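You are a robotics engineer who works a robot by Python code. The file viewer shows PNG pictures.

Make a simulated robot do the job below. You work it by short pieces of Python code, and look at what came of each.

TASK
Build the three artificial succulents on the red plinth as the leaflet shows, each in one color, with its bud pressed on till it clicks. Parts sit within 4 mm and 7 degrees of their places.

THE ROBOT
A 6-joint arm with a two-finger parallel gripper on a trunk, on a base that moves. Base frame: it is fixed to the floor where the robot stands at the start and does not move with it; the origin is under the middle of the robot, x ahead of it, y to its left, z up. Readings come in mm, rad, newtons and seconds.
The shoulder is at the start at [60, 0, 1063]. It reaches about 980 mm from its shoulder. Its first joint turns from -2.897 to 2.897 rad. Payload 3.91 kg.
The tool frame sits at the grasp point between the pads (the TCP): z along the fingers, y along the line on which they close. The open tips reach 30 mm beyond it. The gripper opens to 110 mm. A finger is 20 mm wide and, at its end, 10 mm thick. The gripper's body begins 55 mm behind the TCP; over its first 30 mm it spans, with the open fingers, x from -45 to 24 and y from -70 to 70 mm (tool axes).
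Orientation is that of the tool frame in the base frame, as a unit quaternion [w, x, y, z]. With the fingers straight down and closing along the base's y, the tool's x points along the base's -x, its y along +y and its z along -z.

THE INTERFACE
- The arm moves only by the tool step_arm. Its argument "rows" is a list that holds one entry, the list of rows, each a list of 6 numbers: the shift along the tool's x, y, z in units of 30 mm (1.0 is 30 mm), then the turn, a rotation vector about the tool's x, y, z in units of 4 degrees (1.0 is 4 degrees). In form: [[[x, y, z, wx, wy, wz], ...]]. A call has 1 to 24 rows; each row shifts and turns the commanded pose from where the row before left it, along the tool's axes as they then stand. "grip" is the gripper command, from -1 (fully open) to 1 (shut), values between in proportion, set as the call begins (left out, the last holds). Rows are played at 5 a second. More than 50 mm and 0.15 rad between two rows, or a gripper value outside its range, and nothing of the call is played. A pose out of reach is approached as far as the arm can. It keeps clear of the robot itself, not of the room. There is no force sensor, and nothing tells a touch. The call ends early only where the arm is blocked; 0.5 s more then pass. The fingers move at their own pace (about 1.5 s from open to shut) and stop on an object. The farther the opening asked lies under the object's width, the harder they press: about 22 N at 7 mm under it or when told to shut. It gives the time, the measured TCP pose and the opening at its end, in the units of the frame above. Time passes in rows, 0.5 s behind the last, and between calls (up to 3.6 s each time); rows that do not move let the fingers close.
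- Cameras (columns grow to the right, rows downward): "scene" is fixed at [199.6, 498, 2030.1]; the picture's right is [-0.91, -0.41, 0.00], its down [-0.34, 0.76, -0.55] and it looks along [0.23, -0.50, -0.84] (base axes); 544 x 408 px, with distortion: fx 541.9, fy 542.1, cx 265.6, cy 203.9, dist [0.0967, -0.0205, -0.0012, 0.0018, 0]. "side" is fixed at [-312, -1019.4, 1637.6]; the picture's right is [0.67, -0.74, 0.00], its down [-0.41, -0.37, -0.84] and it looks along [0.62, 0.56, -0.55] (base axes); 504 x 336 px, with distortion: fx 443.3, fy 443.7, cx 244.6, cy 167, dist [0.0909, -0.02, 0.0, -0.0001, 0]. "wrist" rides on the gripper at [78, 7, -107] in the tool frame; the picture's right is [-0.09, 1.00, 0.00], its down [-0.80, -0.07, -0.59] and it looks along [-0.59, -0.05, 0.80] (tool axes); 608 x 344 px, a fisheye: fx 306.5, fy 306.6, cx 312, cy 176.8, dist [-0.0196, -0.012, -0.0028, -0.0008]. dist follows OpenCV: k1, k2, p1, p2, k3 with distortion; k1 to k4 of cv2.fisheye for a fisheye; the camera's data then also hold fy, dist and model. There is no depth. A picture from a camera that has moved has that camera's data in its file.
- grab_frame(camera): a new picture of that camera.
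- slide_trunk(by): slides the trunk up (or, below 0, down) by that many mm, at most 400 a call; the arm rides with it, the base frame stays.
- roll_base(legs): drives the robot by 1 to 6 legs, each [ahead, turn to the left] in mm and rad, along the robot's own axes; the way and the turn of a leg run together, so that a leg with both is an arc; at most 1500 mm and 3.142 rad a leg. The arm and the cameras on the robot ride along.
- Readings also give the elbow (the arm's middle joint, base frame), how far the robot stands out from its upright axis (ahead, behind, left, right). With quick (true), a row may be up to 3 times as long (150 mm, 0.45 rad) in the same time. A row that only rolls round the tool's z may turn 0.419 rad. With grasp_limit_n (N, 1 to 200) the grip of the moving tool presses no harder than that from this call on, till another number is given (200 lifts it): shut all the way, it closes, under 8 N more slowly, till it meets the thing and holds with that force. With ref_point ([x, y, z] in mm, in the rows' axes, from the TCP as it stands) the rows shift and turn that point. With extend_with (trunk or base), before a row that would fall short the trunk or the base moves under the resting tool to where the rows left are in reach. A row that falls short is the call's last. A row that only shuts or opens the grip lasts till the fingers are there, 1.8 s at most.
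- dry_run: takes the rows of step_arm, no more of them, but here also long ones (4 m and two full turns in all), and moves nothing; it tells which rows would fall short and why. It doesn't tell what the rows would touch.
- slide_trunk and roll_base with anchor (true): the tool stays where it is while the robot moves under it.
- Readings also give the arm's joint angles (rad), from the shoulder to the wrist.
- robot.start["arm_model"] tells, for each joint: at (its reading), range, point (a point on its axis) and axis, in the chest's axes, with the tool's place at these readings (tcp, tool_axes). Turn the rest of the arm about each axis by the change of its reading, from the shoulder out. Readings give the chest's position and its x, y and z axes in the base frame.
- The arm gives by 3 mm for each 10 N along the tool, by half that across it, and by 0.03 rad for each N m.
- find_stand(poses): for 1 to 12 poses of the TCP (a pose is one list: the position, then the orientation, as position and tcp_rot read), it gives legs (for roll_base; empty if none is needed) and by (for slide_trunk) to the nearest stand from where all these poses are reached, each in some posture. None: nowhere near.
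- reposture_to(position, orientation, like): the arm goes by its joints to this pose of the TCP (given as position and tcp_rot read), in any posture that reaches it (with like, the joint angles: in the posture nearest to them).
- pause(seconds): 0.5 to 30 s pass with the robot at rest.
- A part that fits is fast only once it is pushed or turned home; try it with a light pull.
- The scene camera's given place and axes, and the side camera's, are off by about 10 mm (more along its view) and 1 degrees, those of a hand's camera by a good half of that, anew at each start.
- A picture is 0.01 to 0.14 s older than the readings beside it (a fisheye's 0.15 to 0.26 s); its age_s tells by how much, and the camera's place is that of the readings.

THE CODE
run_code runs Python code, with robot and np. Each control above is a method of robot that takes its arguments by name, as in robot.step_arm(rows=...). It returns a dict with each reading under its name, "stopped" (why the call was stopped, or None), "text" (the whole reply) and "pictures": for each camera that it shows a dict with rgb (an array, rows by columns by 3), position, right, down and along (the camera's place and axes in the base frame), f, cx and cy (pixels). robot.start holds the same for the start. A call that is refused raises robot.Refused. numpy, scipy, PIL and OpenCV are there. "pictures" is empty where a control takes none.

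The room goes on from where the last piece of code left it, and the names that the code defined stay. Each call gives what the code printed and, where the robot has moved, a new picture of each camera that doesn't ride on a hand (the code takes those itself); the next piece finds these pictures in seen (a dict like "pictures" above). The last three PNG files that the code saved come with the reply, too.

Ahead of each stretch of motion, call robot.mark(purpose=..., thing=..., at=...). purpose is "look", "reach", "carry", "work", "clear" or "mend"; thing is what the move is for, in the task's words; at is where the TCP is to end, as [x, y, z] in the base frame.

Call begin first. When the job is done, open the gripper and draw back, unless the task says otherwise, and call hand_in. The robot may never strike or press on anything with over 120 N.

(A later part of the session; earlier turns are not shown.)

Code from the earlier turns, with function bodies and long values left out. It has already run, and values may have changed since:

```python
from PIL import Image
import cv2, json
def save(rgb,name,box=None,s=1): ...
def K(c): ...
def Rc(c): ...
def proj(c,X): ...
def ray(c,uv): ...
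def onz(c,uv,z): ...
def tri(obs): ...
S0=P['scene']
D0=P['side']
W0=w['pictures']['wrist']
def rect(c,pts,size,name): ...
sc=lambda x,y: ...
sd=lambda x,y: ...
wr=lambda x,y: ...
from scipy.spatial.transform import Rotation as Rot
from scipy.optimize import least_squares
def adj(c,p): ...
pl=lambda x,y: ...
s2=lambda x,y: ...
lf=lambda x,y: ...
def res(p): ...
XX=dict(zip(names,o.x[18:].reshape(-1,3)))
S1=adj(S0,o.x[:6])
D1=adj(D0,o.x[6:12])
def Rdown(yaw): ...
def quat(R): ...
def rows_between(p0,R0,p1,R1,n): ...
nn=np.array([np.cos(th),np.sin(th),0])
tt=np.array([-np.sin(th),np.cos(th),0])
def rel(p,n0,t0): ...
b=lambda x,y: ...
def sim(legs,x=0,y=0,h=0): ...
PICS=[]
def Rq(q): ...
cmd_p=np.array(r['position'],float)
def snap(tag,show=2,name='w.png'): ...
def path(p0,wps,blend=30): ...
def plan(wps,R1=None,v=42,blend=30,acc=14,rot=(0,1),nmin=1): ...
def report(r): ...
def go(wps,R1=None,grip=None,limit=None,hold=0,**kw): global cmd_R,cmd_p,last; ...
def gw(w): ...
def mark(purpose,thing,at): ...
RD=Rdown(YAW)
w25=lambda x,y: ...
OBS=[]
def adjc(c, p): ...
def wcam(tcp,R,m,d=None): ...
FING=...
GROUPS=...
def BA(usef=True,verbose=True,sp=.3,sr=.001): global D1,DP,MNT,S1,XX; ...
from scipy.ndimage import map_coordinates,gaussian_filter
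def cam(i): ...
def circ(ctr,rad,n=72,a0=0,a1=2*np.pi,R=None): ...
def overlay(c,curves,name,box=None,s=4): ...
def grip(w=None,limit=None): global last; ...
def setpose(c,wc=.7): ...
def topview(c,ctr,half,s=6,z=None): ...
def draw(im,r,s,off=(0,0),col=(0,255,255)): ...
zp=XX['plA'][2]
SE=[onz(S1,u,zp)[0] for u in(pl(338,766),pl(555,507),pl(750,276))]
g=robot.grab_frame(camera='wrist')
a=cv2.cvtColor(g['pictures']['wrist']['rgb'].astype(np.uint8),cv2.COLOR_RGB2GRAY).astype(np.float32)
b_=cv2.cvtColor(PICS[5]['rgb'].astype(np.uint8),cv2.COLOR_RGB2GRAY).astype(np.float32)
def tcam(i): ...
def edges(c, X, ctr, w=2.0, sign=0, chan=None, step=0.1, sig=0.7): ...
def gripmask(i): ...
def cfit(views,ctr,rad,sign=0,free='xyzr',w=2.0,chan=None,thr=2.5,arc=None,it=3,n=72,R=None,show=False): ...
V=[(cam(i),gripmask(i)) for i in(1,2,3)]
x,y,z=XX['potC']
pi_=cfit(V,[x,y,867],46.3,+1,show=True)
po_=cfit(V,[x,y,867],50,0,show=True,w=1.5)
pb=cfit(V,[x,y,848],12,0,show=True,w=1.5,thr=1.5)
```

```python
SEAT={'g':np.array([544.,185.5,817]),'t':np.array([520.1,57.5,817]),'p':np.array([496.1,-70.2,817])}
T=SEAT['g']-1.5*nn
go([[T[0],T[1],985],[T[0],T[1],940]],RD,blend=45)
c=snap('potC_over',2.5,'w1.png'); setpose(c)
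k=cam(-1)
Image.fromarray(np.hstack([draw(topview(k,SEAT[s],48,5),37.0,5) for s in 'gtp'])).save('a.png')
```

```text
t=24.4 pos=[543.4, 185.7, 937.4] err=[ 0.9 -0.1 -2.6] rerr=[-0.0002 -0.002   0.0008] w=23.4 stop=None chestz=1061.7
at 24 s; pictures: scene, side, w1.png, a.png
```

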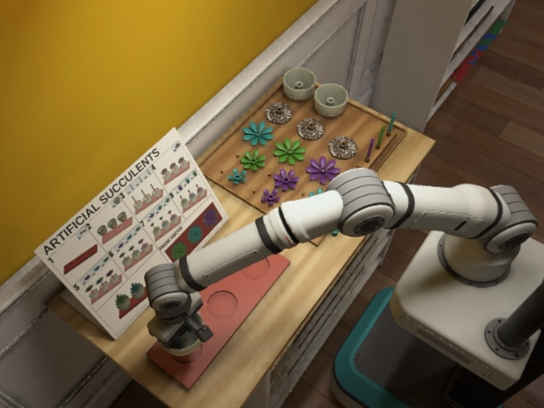

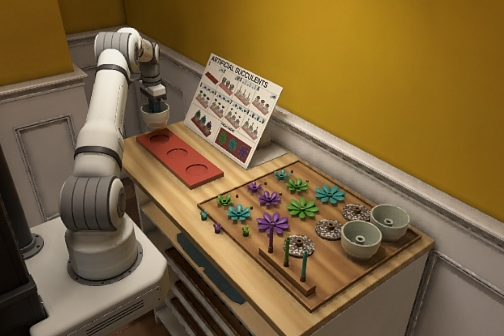

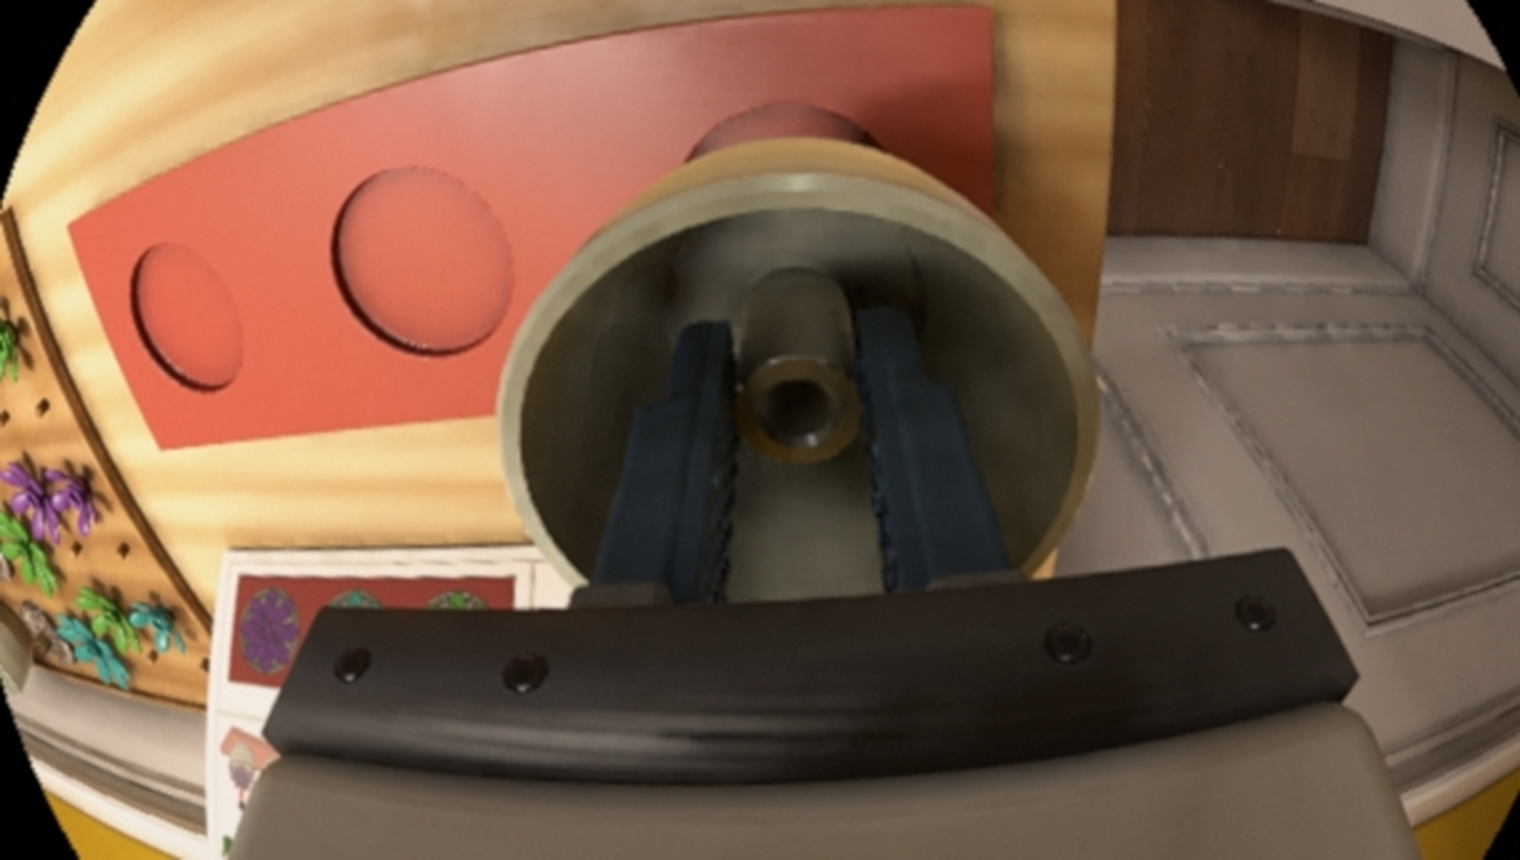

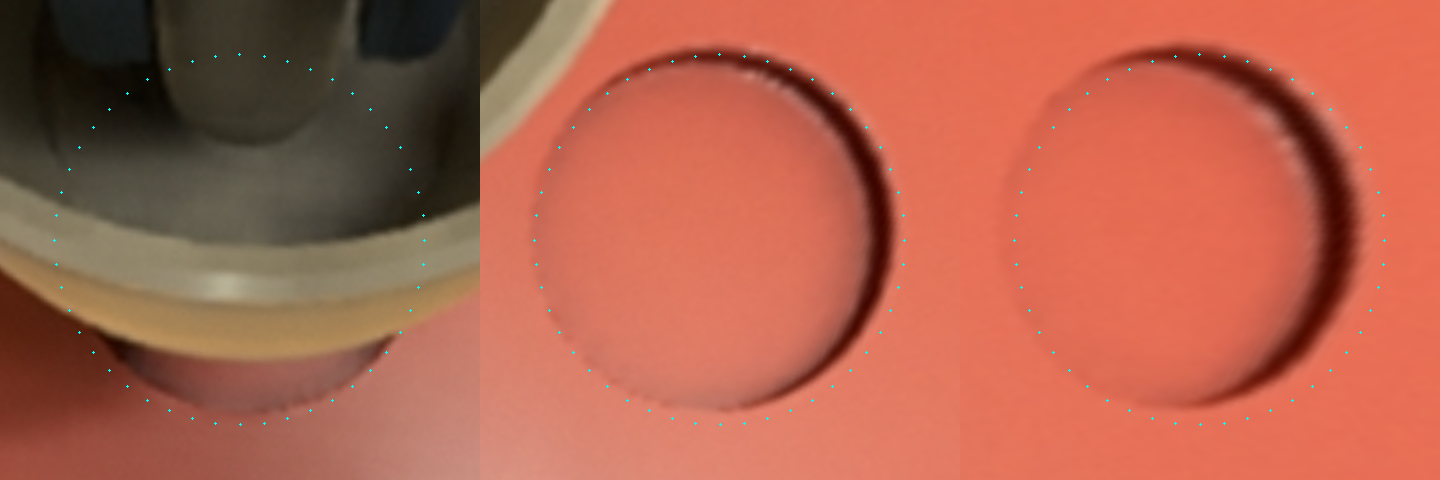

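```python
EDG=[]  # (camera key, centre name, radius name, pixels)
RAD={'seat':37.,'rim':46.}
def addcirc(key,c,mask,name,rname,ctr,sign,w=2.5,thr=1.5,chan=None,free='xyr',n=72,keep=18):
    p=cfit([(c,mask)],ctr,RAD[rname],sign,free,w=w,thr=thr,chan=chan,it=4)
    u,st=edges(c,circ(p[:3],p[3],n),p[:3],1.2,sign,chan)
    ok=(st>thr)&(np.abs(np.linalg.norm(onz(c,u,p[2])[:,:2]-p[:2],axis=1)-p[3])<.7)&(u[:,1]>2)&(u[:,0]>2)&(u[:,0]<605)
    if mask is not None: ok&=mask[np.clip(u[:,1].round().astype(int),0,343),np.clip(u[:,0].round().astype(int),0,607)]==0
    u=u[ok]; print(key,name,p.round(2),len(u))
    EDG[:]=[e for e in EDG if not(e[0]==key and e[1]==name)]
    EDG.append((key,name,rname,u)); XX.setdefault(name,p[:3]); return p
def potmask(i):
    m=gripmask(i); P_=np.vstack([circ([-1.5,0,-7],51.5),circ([-1.5,0,12],51.5),circ([-1.5,0,30],49.5),circ([-1.5,0,42],45)])
    cv2.fillConvexPoly(m,cv2.convexHull(np.round(proj(tcam(i),P_)).astype(np.int32)),1); return cv2.dilate(m,np.ones((5,5),np.uint8))
red=lambda im:im[...,0]
for s in 'gtp':
    addcirc(5,cam(5),potmask(5),'seat'+s,'seat',SEAT[s],+1,chan=red,thr=1.0)
    addcirc(6,cam(6),potmask(6),'seat'+s,'seat',SEAT[s]+2.3*nn+dict(g=0,t=1.3,p=3.5)[s]*tt,+1,chan=red,thr=1.0,free='xy' if s=='g' else 'xyr')
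    addcirc('S',S1,None,'seat'+s,'seat',SEAT[s],+1,chan=red,thr=1.0,w=3)
for i in(1,2,3): addcirc(i,cam(i),gripmask(i),'rimC','rim',[409.6,-639.3,868],+1,free='xyz')
for k,u in dict(plA=(162,451),plB=(68,226),plC=(992,7),p6=(42,407),p4=(124,549),p3=(77,549),p2=(206,664),p1=(153,656),lfBR=(226,549)).items(): OBS.append((6,k,w25(*u),.6))
GROUPS[3]+=['seatg','seatt','seatp']
def BA(usef=True,verbose=True,sp=.7,sr=.0015,use='read'):
    global XX,MNT,S1,D1,DP
    keys=sorted({o[0] for o in OBS+EDG if o[0] not in('S','D')},key=str); names=sorted({o[1] for o in OBS+EDG}); rn=sorted({e[2] for e in EDG})
    pic=lambda k: W0 if k=='W0' else PICS[k]
    by={k:[o for o in OBS if o[0]==k] for k in keys+['S','D']}; by={k:v for k,v in by.items() if v}
    idx={k:np.array([names.index(o[1]) for o in v]) for k,v in by.items()}
    uv={k:np.array([o[2] for o in v]) for k,v in by.items()}; sg={k:np.array([o[3] for o in v])[:,None] for k,v in by.items()}
    nk=len(keys); nb=18+6*nk
    def cams_(p):
        cs={'S':adj(S0,p[:6]),'D':adj(D0,p[6:12])}
        for i,k in enumerate(keys): cs[k]=wcam(pic(k)['tcp'],pic(k)['R'],p[12:18],p[18+6*i:24+6*i])
        return cs
    c0=cams_(np.zeros(nb))
    ER=[ray(c0[e[0]],e[3])@Rc(c0[e[0]]).T for e in EDG]
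    def res(p):
        cs=cams_(p);X=p[nb+len(rn):].reshape(-1,3);r=[]
        for k in by: r.append(((proj(cs[k],X[idx[k]])-uv[k])/sg[k]).ravel())
        for e,v in zip(EDG,ER):
            c=cs[e[0]];x=X[names.index(e[1])];d=v@np.array([c['right'],c['down'],c['along']]);t=(x[2]-c['position'][2])/d[:,2]
            P_=c['position']+d*t[:,None]; rad=P_[:,:2]-x[:2]; L=np.linalg.norm(rad,axis=1)
            cs_=np.sqrt(1-((rad/L[:,None])*d[:,:2]).sum(1)**2)
            r.append((L-p[nb+rn.index(e[2])])*cs_*c['f']/t/(.3*np.sqrt(max(len(t),10)/10)))
        r+=[p[0:3]/8,p[3:6]/.015,p[6:9]/8,p[9:12]/.015,p[12:15]/4,p[15:18]/.008]
        for i,k in enumerate(keys):
            f=4 if k=='W0' else 1
            r+=[p[18+6*i:21+6*i]/sp/f,p[21+6*i:24+6*i]/sr/f]
        ix=lambda n:X[names.index(n)]
        for g in GROUPS:
            z=np.array([ix(n)[2] for n in g if n in names]); r.append((z-z.mean())/0.3)
        if usef: r.append(((proj(wcam(np.zeros(3),np.eye(3),p[12:18]),[f[0] for f in FING])-np.array([f[1] for f in FING]))/.7).ravel())
        return np.concatenate(r)
    X0=[XX[n] if n in XX else tri([(c0[o[0]],o[2]) for o in OBS if o[1]==n])[0] for n in names]
    p0=np.r_[np.zeros(nb),[RAD[k] for k in rn],np.ravel(X0)]; p0[12:18]=MNT
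    o=least_squares(res,p0,loss='soft_l1',x_scale='jac',ftol=1e-5)
    cov=np.linalg.pinv(o.jac.T@o.jac); sdv=np.sqrt(np.diag(cov))
    XX.update(dict(zip(names,o.x[nb+len(rn):].reshape(-1,3)))); MNT=o.x[12:18].copy(); cs=cams_(o.x); S1,D1=cs['S'],cs['D']; RAD.update(dict(zip(rn,o.x[nb:nb+len(rn)])))
    DP={k:o.x[18+6*i:24+6*i] for i,k in enumerate(keys)}
    np.set_printoptions(suppress=True,linewidth=200)
    print('rms',np.sqrt(np.mean(o.fun**2)).round(2),'mount',MNT.round(4),'+-',sdv[12:18].round(4),{k:round(float(v),2) for k,v in RAD.items()})
    if verbose:
        for k in keys:
            if k!='W0': c=pic(k); t=c['tcp']+DP[k][:3]; print(k,c['tag'],'true-cmd',(t-c['cmd_p']).round(1),'true-read',(t-c['tcp_read']).round(1),DP[k][3:].round(4))
        for i,n in enumerate(names): print(n,XX[n].round(1),sdv[nb+len(rn)+3*i:nb+len(rn)+3*i+3].round(1),end=' | ' if i%3<2 else '\n')
        print()
        for ob in OBS:
            e=proj(cs[ob[0]],XX[ob[1]])[0]-ob[2]
            if np.abs(e).max()>1.5: print('outlier',ob[0],ob[1],e.round(1))
        print('fing',(proj(wcam(np.zeros(3),np.eye(3),MNT),[f[0] for f in FING])-np.array([f[1] for f in FING])).round(1).tolist())
for c in PICS: setpose(c,.4)
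BA()
```

```text
5 seatg [543.45 186.42 817.    37.24] 71
6 seatg [545.81 183.46 817.    37.  ] 14
S seatg [544.17 185.42 817.    37.91] 65
5 seatt [519.88  57.9  817.    37.26] 72
6 seatt [522.3   58.91 817.    36.35] 72
S seatt [520.3   57.42 817.    37.98] 63
5 seatp [496.25 -70.01 817.    37.12] 36
6 seatp [499.36 -65.82 817.    36.22] 64
S seatp [496.71 -70.75 817.    37.96] 65
1 rimC [ 410.29 -638.88  868.19   46.  ] 65
2 rimC [ 408.76 -639.36  869.3    46.  ] 50
3 rimC [ 409.19 -638.86  868.4    46.  ] 35
rms 0.51 mount [-1.2066 -2.3875  4.2397  0.006   0.0003  0.0025] +- [0.4897 0.3846 0.5764 0.0018 0.002  0.0018] {'seat': 37.27, 'rim': 46.07}
0 after_base true-cmd [-0.2  0.4  0.2] true-read [-0.2  0.4  0.2] [0.0006 0.0001 0.0027]
1 over_tray true-cmd [-3.1  0.7  0.5] true-read [-2.1  0.3  0.2] [ 0.0006  0.0005 -0.0009]
2 potC_hover true-cmd [ 1.1  1.1 -1.3] true-read [ 0.9 -0.7 -0.6] [ 0.0002 -0.0004  0.0001]
3 potC_pre true-cmd [-0.6 -0.4 -0.7] true-read [ 0.9 -0.3  0.4] [-0.0002  0.0004  0.0003]
5 potC_mid true-cmd [ 1.9 -3.1 -2.8] true-read [ 1.  -1.9 -0.7] [-0.0002 -0.0005 -0.0004]
6 potC_over true-cmd [-0.4  0.2  1.4] true-read [-1.3  0.3  4. ] [-0.0027  0.0001 -0.0006]
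Bg [ 381.2 -400.6  816. ] [1.1 1.  1.6] | Bp [ 342.1 -328.6  809.8] [1.3 1.2 1.8] | Lg [ 572.7 -453.7  814.2] [1.1 0.9 1.1]
Lp [ 459.8 -432.8  814.1] [0.9 0.8 1.1] | Lt [ 686.1 -475.5  814.2] [1.5 1.1 1.1] | Mg [ 653.3 -375.4  815.2] [1.2 1.  1.1]
Mp [ 538.7 -354.1  815.1] [1.  1.  1.1] | Mt [ 426.3 -332.7  815.3] [1.  0.9 1.1] | Sg [ 439.7 -260.3  815. ] [1.  0.9 1.2]
Sp [ 552.5 -281.4  814.9] [1.1 1.  1.2] | St [ 665.9 -303.2  815. ] [1.3 1.  1.2] | dA [ 665.8 -580.5  824.2] [1.4 1.1 1.2]
dB [ 554.1 -564.   824.2] [1.2 0.9 1.1] | dC [ 440.2 -539.   824.2] [0.9 0.7 1.1] | lfBR [ 628.4 -177.7  800.9] [1.4 1.6 1.9]
lfTL [ 851.4  206.9 1060.1] [2.3 1.6 2.2] | lfTR [ 775.  -205.4 1060. ] [1.8 1.7 2.2] | p1 [ 704.  -377.9  807.1] [1.4 1.5 1.2]
p2 [ 717.3 -306.   807. ] [1.3 1.2 1.2] | p3 [ 591.7 -356.8  807.2] [1.1 1.  1.2] | p4 [ 604.5 -284.1  806.9] [1.2 1.1 1.2]
p5 [ 478.5 -335.8  807.1] [1.  1.  1.2] | p6 [ 491.8 -264.1  807.1] [1.  0.9 1.2] | plA [ 549.9 -147.8  815.3] [1.3 1.4 1.5]
plB [ 423.8 -123.9  815.3] [1.2 1.3 1.5] | plC [494.5 258.9 815.2] [1.5 1.1 1.6] | plD [620.4 235.3 815.3] [2.  1.5 1.6]
potA [ 646.1 -683.6  848.4] [1.8 1.5 1.4] | potB [ 533.5 -662.8  848.4] [1.4 0.9 1.4] | potC [ 408.2 -639.   848.4] [1.  0.6 1.3]
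rimC [ 409.  -639.1  868.1] [0.9 0.5 1. ] | sbg [ 345.8 -568.5  826.6] [1.4 1.1 1.8] | sbp [ 357.  -508.5  826.5] [1.4 1.1 1.8]
sbt [ 334.1 -627.5  827. ] [1.5 1.2 1.9] | seatg [546.  183.  815.4] [1.4 0.8 1.6] | seatp [498.1 -72.5 815.3] [1.1 0.8 1.5]
seatt [522.2  55.4 815.1] [1.2 0.8 1.5] | stg [ 346.2 -566.8  917.8] [0.9 0.7 1.2] | stp [ 358.1 -508.3  917.9] [0.8 0.8 1.1]
stt [ 335.7 -625.2  917.8] [0.9 0.7 1.2] | tray1 [ 382.  -202.   802.6] [1.4 1.5 1.9] | tray2 [ 289.3 -684.6  803.4] [1.5 1.1 2.3]

outlier D stp [ 0.4 -1.9]
outlier W0 plC [1.8 1.9]
outlier 0 tray2 [0.2 2.1]
fing [[-0.2, -0.9], [0.6, 0.5], [-0.1, -0.6], [-0.2, 1.5]]
at 24 s; pictures: none, as the robot has not moved
```

```python
BA(sp=2.,sr=.003)
c=PICS[6]; R6=Rot.from_rotvec(DP[6][3:]).as_matrix()@c['R']; t6=c['tcp']+DP[6][:3]
print('seat g in tool frame',(R6.T@(XX['seatg']-t6)).round(2),'tool z in world',R6[:,2].round(4),' world offset',((XX['seatg']-t6)@nn).round(2),((XX['seatg']-t6)@tt).round(2))
print(np.linalg.norm(XX['seatg']-XX['seatt']),np.linalg.norm(XX['seatp']-XX['seatt']))
for i in(4,5,6): print(i,cfit([(tcam(i),gripmask(i))],[-2,0,-7],RAD['rim'],+1,'xyz').round(2))
k=cam(6)
Image.fromarray(np.hstack([draw(topview(k,XX['seat'+s],48,5),RAD['seat'],5) for s in 'gtp'])).save('a.png')
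# tray floor height by plane sweep between pictures
def sweep(i,j,ctrs,zs,half=14):
    out=[]
    for ctr in ctrs:
        sc_=[]
        for z in zs:
            a=topview(cam(i),[*ctr,z],half,1.5).astype(float).sum(2);b_=topview(cam(j),[*ctr,z],half,1.5).astype(float).sum(2)
            a=gaussian_filter(a,1)-gaussian_filter(a,6);b_=gaussian_filter(b_,1)-gaussian_filter(b_,6)
            sc_.append((a*b_).sum()/np.sqrt((a*a).sum()*(b_*b_).sum()))
        out.append((ctr,zs[int(np.argmax(sc_))],round(max(sc_),2)))
    return out
zs=np.arange(790,830,.5)
print('disc top',sweep(1,2,[(415,-535),(425,-560),(430,-515)],zs,9),sweep(2,3,[(415,-535),(425,-560),(430,-515)],zs,9))
print('tray',sweep(1,5,[(400,-470),(505,-500),(395,-290),(478,-385),(375,-440)],zs))
```

```text
rms 0.44 mount [-1.1626 -2.6474  4.2578  0.0046  0.      0.0019] +- [0.5226 0.4732 0.5859 0.0023 0.0024 0.0026] {'seat': 37.3, 'rim': 46.08}
0 after_base true-cmd [-0.6  0.5  0.7] true-read [-0.6  0.5  0.7] [0.0004 0.0003 0.0033]
1 over_tray true-cmd [-2.9  0.8  0.5] true-read [-1.9  0.4  0.2] [ 0.0007  0.0013 -0.0015]
2 potC_hover true-cmd [ 1.3  1.4 -1.7] true-read [ 1.1 -0.4 -1. ] [ 0.0008 -0.0006  0.0001]
3 potC_pre true-cmd [-0.4 -0.1 -1. ] true-read [1.2 0.  0.1] [-0.0002  0.0007  0.0004]
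5 potC_mid true-cmd [ 1.9 -3.4 -2.9] true-read [ 1.  -2.2 -0.8] [-0.0003 -0.001  -0.0004]
6 potC_over true-cmd [-0.5  0.3  2. ] true-read [-1.4  0.4  4.6] [-0.0038 -0.0001 -0.0009]
Bg [ 381.3 -400.2  816.3] [1.4 1.3 1.9] | Bp [ 342.  -328.2  810.3] [1.6 1.5 2.1] | Lg [ 572.8 -453.3  814.3] [1.5 1.3 1.6]
Lp [ 460.  -432.4  814.1] [1.3 1.2 1.6] | Lt [ 686.3 -475.1  814.3] [2.  1.5 1.6] | Mg [ 653.2 -375.   815.5] [1.7 1.4 1.6]
Mp [ 538.8 -353.7  815.4] [1.5 1.3 1.6] | Mt [ 426.4 -332.2  815.6] [1.4 1.2 1.6] | Sg [ 439.8 -259.9  815.5] [1.4 1.3 1.7]
Sp [ 552.4 -281.   815.4] [1.5 1.4 1.7] | St [ 665.8 -302.9  815.5] [1.7 1.4 1.7] | dA [ 666.1 -580.1  824. ] [2.  1.5 1.6]
dB [ 554.4 -563.6  824.1] [1.6 1.3 1.6] | dC [ 440.4 -538.6  824. ] [1.4 1.1 1.6] | lfBR [ 628.4 -177.5  801.6] [1.8 1.9 2.2]
lfTL [ 851.5  206.5 1060.9] [2.9 2.4 2.4] | lfTR [ 774.8 -205.5 1060.8] [2.2 2.1 2.4] | p1 [ 704.1 -377.6  807.5] [1.9 1.8 1.7]
p2 [ 717.3 -305.6  807.5] [1.8 1.6 1.7] | p3 [ 591.7 -356.5  807.7] [1.5 1.4 1.6] | p4 [ 604.5 -283.8  807.4] [1.6 1.5 1.6]
p5 [ 478.6 -335.5  807.6] [1.4 1.3 1.6] | p6 [ 491.8 -263.7  807.6] [1.4 1.3 1.6] | plA [ 550.  -147.8  815.6] [1.7 1.8 1.9]
plB [ 423.8 -123.9  815.6] [1.6 1.7 1.9] | plC [494.5 259.1 815.5] [2.1 2.  1.9] | plD [620.5 235.3 815.6] [2.4 2.2 1.9]
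potA [ 646.4 -683.2  848.2] [2.2 1.8 1.8] | potB [ 533.7 -662.5  848.2] [1.9 1.4 1.8] | potC [ 408.4 -638.6  848.2] [1.5 1.2 1.8]
rimC [ 409.3 -638.8  867.8] [1.4 1.1 1.6] | sbg [ 345.9 -568.   826.6] [1.7 1.4 2.1] | sbp [ 357.1 -508.1  826.5] [1.7 1.4 2.1]
sbt [ 334.3 -627.   827. ] [1.9 1.6 2.3] | seatg [546.1 183.  815.8] [1.9 1.8 1.9] | seatp [498.2 -72.7 815.6] [1.5 1.4 1.8]
seatt [522.2  55.3 815.3] [1.7 1.5 1.9] | stg [ 346.3 -566.6  917.7] [1.3 1.1 1.5] | stp [ 358.2 -508.2  917.8] [1.3 1.2 1.5]
stt [ 335.9 -624.9  917.8] [1.4 1.2 1.5] | tray1 [ 382.  -201.6  803.3] [1.7 1.8 2.2] | tray2 [ 289.6 -684.   803.1] [1.9 1.5 2.6]

outlier W0 potC [-1.5  0.9]
outlier D stp [ 0.4 -1.8]
outlier 0 tray2 [0.1 2. ]
fing [[-0.2, -0.9], [0.6, 0.5], [-0.1, -0.6], [-0.2, 1.5]]
seat g in tool frame [ -4.33  -1.82 126.23] tool z in world [ 0.0013 -0.0039 -1.    ]  world offset 4.59 -2.28
129.93157665365072 130.21507736008522
4 [-1.52  0.04 -7.37 46.08]
5 [-1.63  0.03 -7.33 46.08]
6 [-1.64  0.04 -7.32 46.08]
disc top [((415, -535), np.float64(807.5), np.float64(0.98)), ((425, -560), np.float64(808.0), np.float64(0.98)), ((430, -515), np.float64(808.0), np.float64(0.98))] [((415, -535), np.float64(810.5), np.float64(1.0)), ((425, -560), np.float64(811.0), np.float64(1.0)), ((430, -515), np.float64(810.5), np.float64(1.0))]
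tray [((400, -470), np.float64(817.0), np.float64(0.19)), ((505, -500), np.float64(816.0), np.float64(0.15)), ((395, -290), np.float64(800.5), np.float64(0.4)), ((478, -385), np.float64(810.0), np.float64(0.5)), ((375, -440), np.float64(812.0), np.float64(0.55))]
at 24 s; pictures: a.png
```

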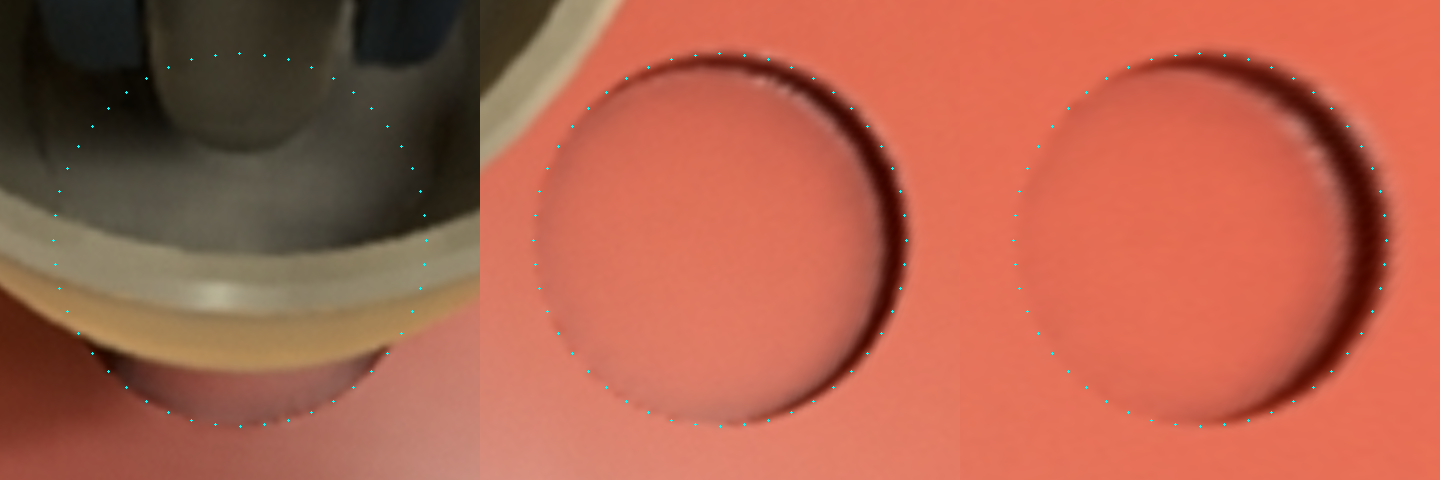

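```python
def shift(a,b_,box):
    f=lambda c:cv2.cvtColor(c['rgb'].astype(np.uint8),cv2.COLOR_RGB2GRAY).astype(np.float32)[box[1]:box[3],box[0]:box[2]]
    Wm=np.eye(2,3,dtype=np.float32); cc,Wm=cv2.findTransformECC(f(a),f(b_),Wm,cv2.MOTION_TRANSLATION,(3,100,1e-6),None,3); return Wm[:,2].round(2)
c1=snap('same',0); print(c1['age_s'],PICS[6]['age_s'],[shift(PICS[6],c1,b_) for b_ in((120,55,195,150),(40,85,110,165))])
last=robot.pause(seconds=0.5); report(last)
c2=snap('potC_over2',0); print(c2['age_s'],[shift(PICS[6],c2,b_) for b_ in((120,55,195,150),(40,85,110,165))])
```

```text
0.209 0.209 [array([0., 0.], dtype=float32), array([-0.01,  0.  ], dtype=float32)]
t=24.9 pos=[543.5, 185.3, 937.6] err=[ 1.  -0.5 -2.4] rerr=[-0.0002 -0.002   0.0008] w=23.4 stop=None chestz=1061.7
0.221 [array([-3.26,  1.72], dtype=float32), array([-3.04,  1.79], dtype=float32)]
at 25 s; pictures: scene, side
```

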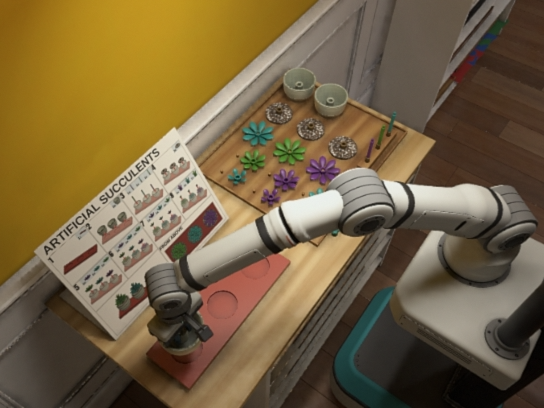

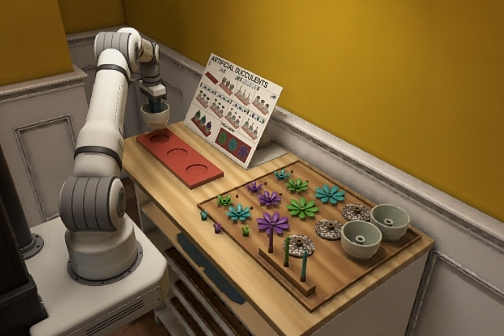

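```python
import inspect
STALE={1,2,3,5,6}
setpose(PICS[7]);
for c in PICS: setpose(c,.15)
def refine(key,name,src,sig=.4,half=6):
    # carry a point over from picture src by patch tracking
    u=[o[2] for o in OBS if o[0]==src and o[1]==name][0]
    g=lambda i:cv2.cvtColor(PICS[i]['rgb'].astype(np.uint8),cv2.COLOR_RGB2GRAY)
    p1,st,er=cv2.calcOpticalFlowPyrLK(g(src),g(key),np.float32([[u]]),None,winSize=(2*half+1,2*half+1),maxLevel=2)
    if st[0,0]: OBS.append((key,name,tuple(p1[0,0]),sig))
for o_ in [o for o in OBS if o[0]==6]:
    if o_[1]!='plC': refine(8,o_[1],6,.6)
k8=cam(8)
for s in 'gtp': addcirc(8,k8,potmask(8),'seat'+s,'seat',XX['seat'+s]+1.5*tt-1*nn,+1,chan=red,thr=1.0,free='xy' if s=='g' else 'xyr')
_src=None
def BA(usef=True,verbose=True,sp=.5,sr=.0015):
    global XX,MNT,S1,D1,DP
    keys=sorted({o[0] for o in OBS+EDG if o[0] not in('S','D')},key=str); names=sorted({o[1] for o in OBS+EDG}); rn=sorted({e[2] for e in EDG})
    pic=lambda k: W0 if k=='W0' else PICS[k]
    by={k:[o for o in OBS if o[0]==k] for k in keys+['S','D']}; by={k:v for k,v in by.items() if v}
    idx={k:np.array([names.index(o[1]) for o in v]) for k,v in by.items()}
    uv={k:np.array([o[2] for o in v]) for k,v in by.items()}; sg={k:np.array([o[3] for o in v])[:,None] for k,v in by.items()}
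    nk=len(keys); nb=18+6*nk
    def cams_(p):
        cs={'S':adj(S0,p[:6]),'D':adj(D0,p[6:12])}
        for i,k in enumerate(keys): cs[k]=wcam(pic(k)['tcp'],pic(k)['R'],p[12:18],p[18+6*i:24+6*i])
        return cs
    c0=cams_(np.zeros(nb))
    ER=[ray(c0[e[0]],e[3])@Rc(c0[e[0]]).T for e in EDG]
    LAG={1:[1,.3,-.1],2:[0,0,-1],3:[0,0,-1],5:[.15,1,0],6:[0,0,-1]}
    def res(p):
        cs=cams_(p);X=p[nb+len(rn):].reshape(-1,3);r=[]
        for k in by: r.append(((proj(cs[k],X[idx[k]])-uv[k])/sg[k]).ravel())
        for e,v in zip(EDG,ER):
            c=cs[e[0]];x=X[names.index(e[1])];d=v@np.array([c['right'],c['down'],c['along']]);t=(x[2]-c['position'][2])/d[:,2]
            P_=c['position']+d*t[:,None]; rad=P_[:,:2]-x[:2]; L=np.linalg.norm(rad,axis=1)
            cs_=np.sqrt(1-((rad/L[:,None])*d[:,:2]).sum(1)**2)
            r.append((L-p[nb+rn.index(e[2])])*cs_*c['f']/t/(.3*np.sqrt(max(len(t),10)/10)))
        r+=[p[0:3]/8,p[3:6]/.015,p[6:9]/8,p[9:12]/.015,p[12:15]/4,p[15:18]/.008]
        for i,k in enumerate(keys):
            f=4 if k=='W0' else 2 if k in LAG else 1; d=p[18+6*i:21+6*i]
            if k in LAG: l=np.array(LAG[k])/np.linalg.norm(LAG[k]); d=d+2.5*l; d=d-l*(d@l)*.5
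            r+=[d/sp/f,p[21+6*i:24+6*i]/sr/f]
        ix=lambda n:X[names.index(n)]
        for g in GROUPS:
            z=np.array([ix(n)[2] for n in g if n in names]); r.append((z-z.mean())/0.3)
        if usef: r.append(((proj(wcam(np.zeros(3),np.eye(3),p[12:18]),[f[0] for f in FING])-np.array([f[1] for f in FING]))/.7).ravel())
        return np.concatenate(r)
    X0=[XX[n] if n in XX else tri([(c0[o[0]],o[2]) for o in OBS if o[1]==n])[0] for n in names]
    p0=np.r_[np.zeros(nb),[RAD[k] for k in rn],np.ravel(X0)]; p0[12:18]=MNT
    o=least_squares(res,p0,loss='soft_l1',x_scale='jac',ftol=1e-5)
    cov=np.linalg.pinv(o.jac.T@o.jac); sdv=np.sqrt(np.diag(cov))
    XX.update(dict(zip(names,o.x[nb+len(rn):].reshape(-1,3)))); MNT=o.x[12:18].copy(); cs=cams_(o.x); S1,D1=cs['S'],cs['D']; RAD.update(dict(zip(rn,o.x[nb:nb+len(rn)])))
    DP={k:o.x[18+6*i:24+6*i] for i,k in enumerate(keys)}
    print('rms',np.sqrt(np.mean(o.fun**2)).round(2),'mount',MNT.round(4),'+-',sdv[12:18].round(4),{k:round(float(v),2) for k,v in RAD.items()})
    if verbose:
        for k in keys:
            if k!='W0': c=pic(k); t=c['tcp']+DP[k][:3]; print(k,c['tag'],'true-cmd',(t-c['cmd_p']).round(1),'true-read',(t-c['tcp_read']).round(1),DP[k][3:].round(4))
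        for i,n in enumerate(names): print(n,XX[n].round(1),end=' | ' if i%5<4 else '\n')
        print()
        for ob in OBS:
            e=proj(cs[ob[0]],XX[ob[1]])[0]-ob[2]
            if np.abs(e).max()>1.5: print('outlier',ob[0],ob[1],e.round(1))
BA()
def pose(i):
    c=PICS[i]; d=DP.get(i%len(PICS),np.zeros(6)); return c['tcp']+d[:3],Rot.from_rotvec(d[3:]).as_matrix()@c['R']
t8,R8=pose(8); print('seat g rel',((XX['seatg']-t8)@np.array([nn,tt,[0,0,1]]).T).round(2),R8[:,2])
print('disc top',sweep(1,2,[(415,-535),(425,-560)],zs,9),sweep(2,3,[(415,-535),(425,-560)],zs,9))
```

```text
8 seatg [546.76 182.35 815.75  37.3 ] 14
8 seatt [523.01  54.4  815.32  37.34] 72
8 seatp [499.12 -73.84 815.57  37.13] 71
rms 0.44 mount [-1.2059 -2.4607  4.243   0.0051  0.0002  0.0033] +- [0.5092 0.3455 0.5846 0.0015 0.0021 0.0015] {'seat': 37.29, 'rim': 46.01}
0 after_base true-cmd [-0.1  0.2  0.1] true-read [-0.1  0.2  0.1] [0.0007 0.0001 0.0032]
1 over_tray true-cmd [-3.5  0.4  0.6] true-read [-2.5  0.   0.3] [ 0.0008  0.0009 -0.0017]
2 potC_hover true-cmd [ 0.8  1.  -1.2] true-read [ 0.6 -0.8 -0.5] [ 0.0001 -0.0009 -0.0003]
3 potC_pre true-cmd [-0.9 -0.5 -0.5] true-read [ 0.6 -0.4  0.6] [-0.0006  0.0008  0.    ]
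5 potC_mid true-cmd [ 1.9 -4.2 -2.4] true-read [ 1.  -3.  -0.3] [ 0.0005 -0.0011 -0.0003]
6 potC_over true-cmd [ 0.  -0.4  2.5] true-read [-0.9 -0.4  5.1] [-0.0033  0.0011 -0.0008]
8 potC_over2 true-cmd [ 0.7 -0.4 -2. ] true-read [-0.2  0.1  0.4] [-0.0008 -0.     -0.0008]
Bg [ 381.2 -400.8  816.7] | Bp [ 342.1 -328.9  810.5] | Lg [ 572.5 -454.   814.7] | Lp [ 459.7 -433.   814.6] | Lt [ 686.  -475.9  814.7]
Mg [ 653.  -375.9  815.9] | Mp [ 538.6 -354.5  815.8] | Mt [ 426.3 -333.   815.9] | Sg [ 439.8 -260.7  815.8] | Sp [ 552.4 -281.9  815.7]
St [ 665.7 -303.8  815.8] | dA [ 665.6 -580.9  824.5] | dB [ 553.9 -564.3  824.5] | dC [ 440.  -539.1  824.5] | lfBR [ 628.7 -178.4  801. ]
lfTL [ 852.1  205.3 1061.2] | lfTR [ 774.8 -206.6 1061.2] | p1 [ 704.  -378.6  807.9] | p2 [ 717.1 -306.7  807.8] | p3 [ 591.6 -357.2  807.9]
p4 [ 604.5 -284.5  807.7] | p5 [ 478.4 -336.2  807.9] | p6 [ 491.8 -264.6  807.9] | plA [ 550.3 -148.5  816.1] | plB [ 424.  -124.4  816.1]
plC [495.  258.3 816. ] | plD [621.  234.4 816.2] | potA [ 645.8 -683.9  848.6] | potB [ 533.1 -663.1  848.6] | potC [ 407.9 -639.1  848.6]
rimC [ 408.6 -639.2  868.4] | sbg [ 345.7 -568.4  827. ] | sbp [ 356.8 -508.5  826.9] | sbt [ 333.9 -627.5  827.3] | seatg [546.5 182.3 816.3]
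seatp [498.4 -73.5 816.1] | seatt [522.5  54.6 815.8] | stg [ 345.9 -566.9  918.1] | stp [ 357.9 -508.6  918.2] | stt [ 335.4 -625.3  918.1]
tray1 [ 382.2 -202.4  803.5] | tray2 [ 289.2 -684.4  803.4] | 
outlier W0 potC [-1.5  0.8]
outlier D stp [ 0.4 -1.8]
outlier W0 plC [1.9 1.7]
outlier 0 tray2 [0.3 1.9]
seat g rel [   3.78   -2.48 -121.68] [ 0.00171296 -0.00092523 -0.9999981 ]
disc top [((415, -535), np.float64(808.5), np.float64(0.98)), ((425, -560), np.float64(809.0), np.float64(0.98))] [((415, -535), np.float64(811.5), np.float64(1.0)), ((425, -560), np.float64(811.5), np.float64(1.0))]
at 25 s; pictures: none, as the robot has not moved
```

```python
T=cmd_p+2.2*nn-2.5*tt
go([[T[0],T[1],905],[T[0],T[1],870.5]],RD,v=16,acc=8,blend=15,hold=1)
c=snap('potC_down',2.5,'w1.png'); setpose(c,.15); i=len(PICS)-1
print('in hand',cfit([(tcam(i),gripmask(i))],[-2,0,-7],RAD['rim'],+1,'xyz').round(2))
for s in 'tp': print(s,(cfit([(cam(i),potmask(i))],XX['seat'+s],RAD['seat'],+1,'xyz',chan=red,thr=1.0,w=3,it=5,show=True)[:3]-XX['seat'+s]).round(2))
```

```text
t=26.6 pos=[544.9, 182.4, 869.2] err=[ 0.7 -0.5 -1.3] rerr=[-0.0002 -0.002   0.0008] w=23.4 stop=None chestz=1061.7
in hand [-1.55  0.06 -7.46 46.01]
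n [72] med 0.1
t [-0.94 -0.25  0.32]
n [69] med 0.2
p [-0.67 -2.13 -0.77]
at 27 s; pictures: scene, side, w1.png
```

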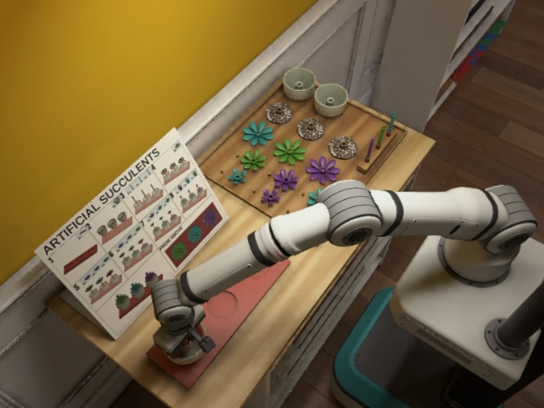

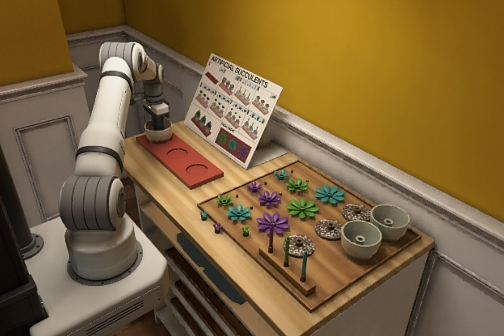

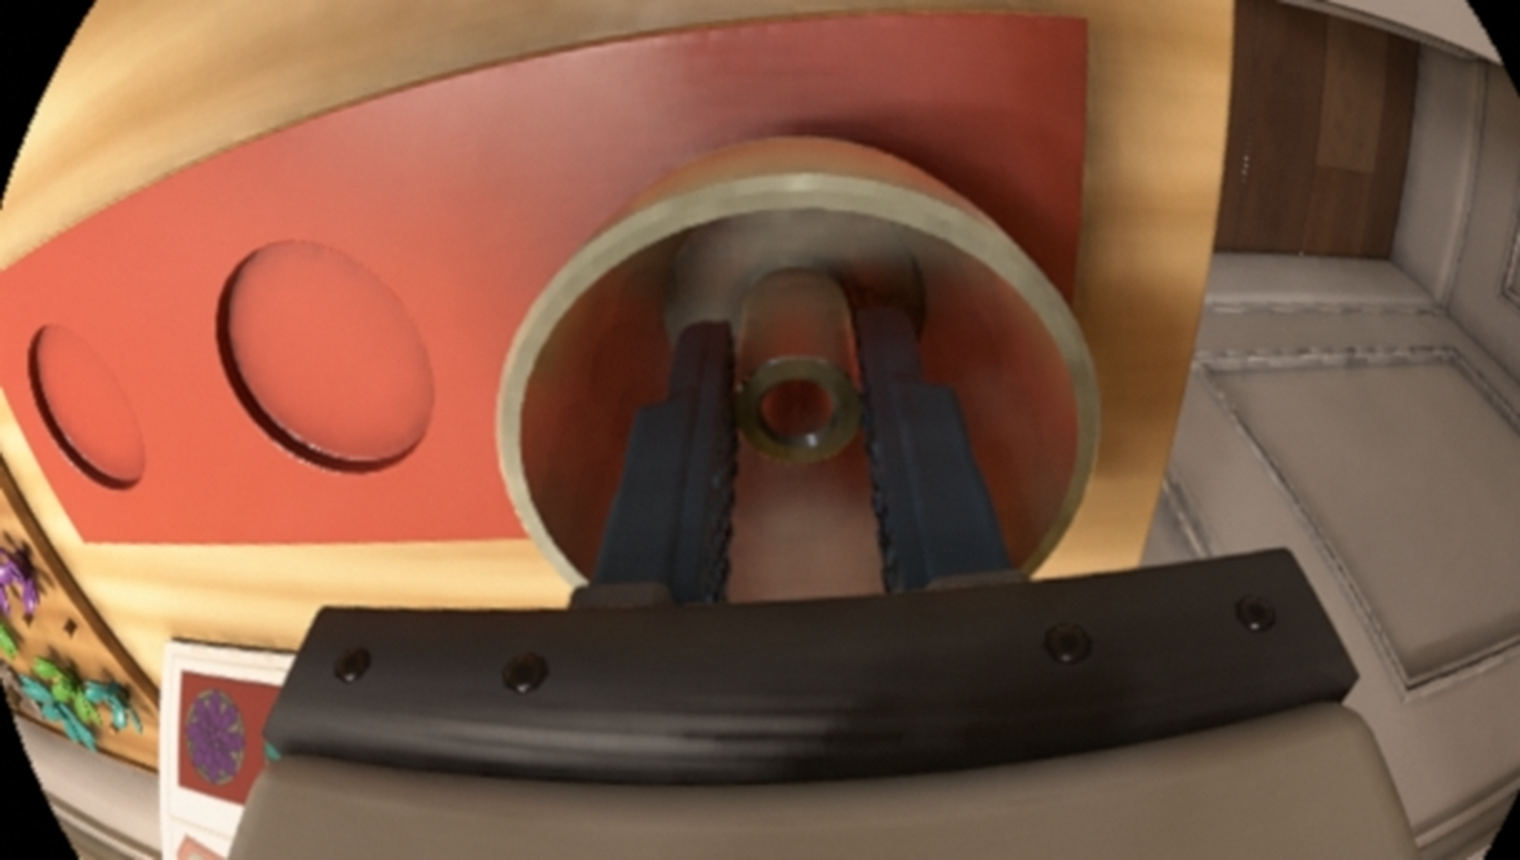

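```python
p=cmd_p.copy()
mark('clear','pot',[p[0],p[1],925])
grip(38)
B=np.array([533.8,-663.2,925])
mark('reach','pot',[B[0],B[1],862])
go([[p[0],p[1],945],B],RD,v=49,acc=20,blend=35,hold=1)
c=snap('potB_hover',2.5,'w1.png'); setpose(c,.15); i=len(PICS)-1
pB=cfit([(cam(i),gripmask(i))],[B[0],B[1],868.4],RAD['rim'],+1,'xyz',w=3,it=4,show=True); print(pB.round(2),c['tcp'])
S1['rgb']=seen['scene']['rgb']
```

```text
t=27.4 pos=[545.1, 182.5, 869.0] err=[ 0.9 -0.4 -1.5] rerr=[-0.0002 -0.002   0.0008] w=38.3 stop=None chestz=1061.7
t=32.3 pos=[532.6, -662.4, 925.2] err=[-1.2  0.8  0.2] rerr=[-0.0002 -0.002   0.0008] w=38.3 stop=None chestz=1061.7
n [48] med 0.05
[ 534.   -664.14  870.32   46.01] [ 532.78 -662.52  925.17]
at 32 s; pictures: scene, side, w1.png
```

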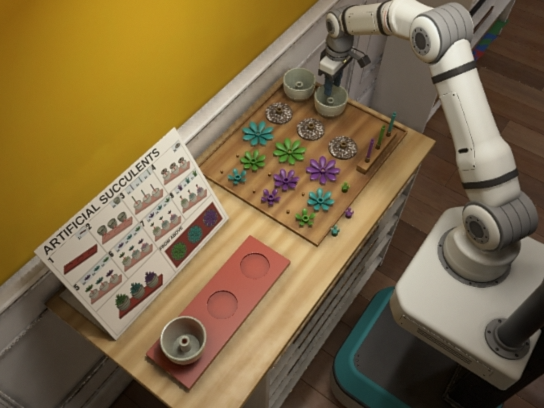

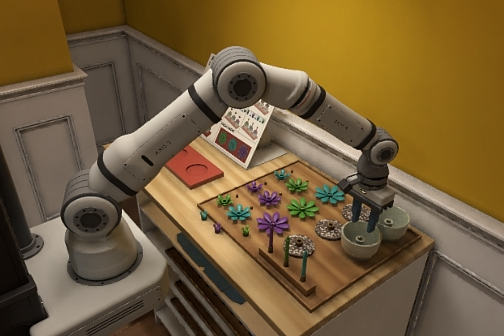

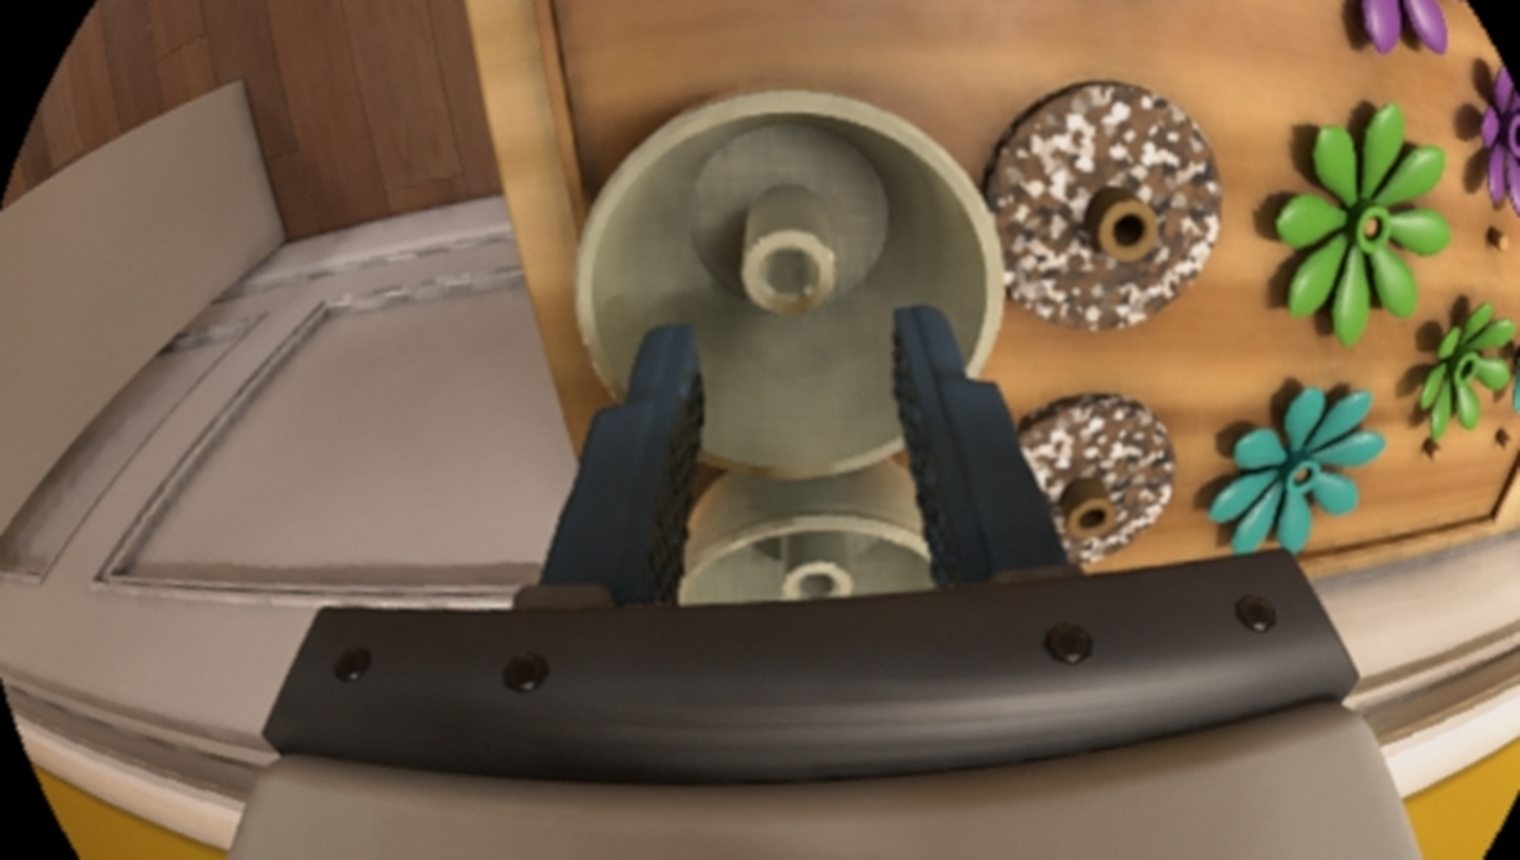

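```python
iB=i
addcirc(iB,cam(iB),gripmask(iB),'rimB','rim',pB[:3],+1,free='xyz'); GROUPS.append(['rimC','rimB','rimA'])
for k,u in dict(potB=(788,272),potA=(817,583),dB=(1127,229),dA=(1091,516),Lg=(1373,227),Lt=(1303,475),Mg=(1470,368),p3=(1500,240),p1=(1432,450),p2=(1503,440)).items(): OBS.append((iB,k,w25(*u),.5))
T=cmd_p+(pB[:3]-c['tcp']); 
go([[T[0],T[1],890],[T[0],T[1],862.6]],RD,v=20,acc=10,blend=15)
grip()
c=snap('potB_grip',0); setpose(c,.15); i=len(PICS)-1
hB=cfit([(tcam(i),gripmask(i))],[0,0,-7],RAD['rim'],+1,'xyz',show=True); print('in hand',hB.round(2))
Tt=XX['seatt']+hB[0]*nn-np.array([.8,-.4,0])
mark('carry','pot',[Tt[0],Tt[1],870])
go([[T[0],T[1],965],[Tt[0],Tt[1],965],[Tt[0],Tt[1],940]],RD,v=48,acc=16,blend=[40,25],hold=2)
c=snap('potB_over',2.5,'w1.png'); setpose(c,.15); i=len(PICS)-1
print('in hand',cfit([(tcam(i),gripmask(i))],[0,0,-7],RAD['rim'],+1,'xyz').round(2))
```

```text
10 rimB [ 534.02 -664.14  870.27   46.01] 48
t=33.7 pos=[536.1, -664.1, 862.8] err=[1.1 0.7 0.2] rerr=[-0.0002 -0.002   0.0008] w=38.3 stop=None chestz=1061.7
t=34.4 pos=[533.7, -665.0, 862.3] err=[-1.3 -0.2 -0.3] rerr=[-0.0002 -0.002   0.0008] w=23.8 stop=None chestz=1061.7
n [39] med 0.01
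in hand [ 0.94  0.03 -6.28 46.01]
t=38.9 pos=[523.2, 55.2, 937.4] err=[ 0.6  0.4 -2.6] rerr=[-0.0002 -0.002   0.0008] w=23.8 stop=None chestz=1061.7
in hand [ 0.86  0.09 -6.25 46.01]
at 39 s; pictures: scene, side, w1.png
```

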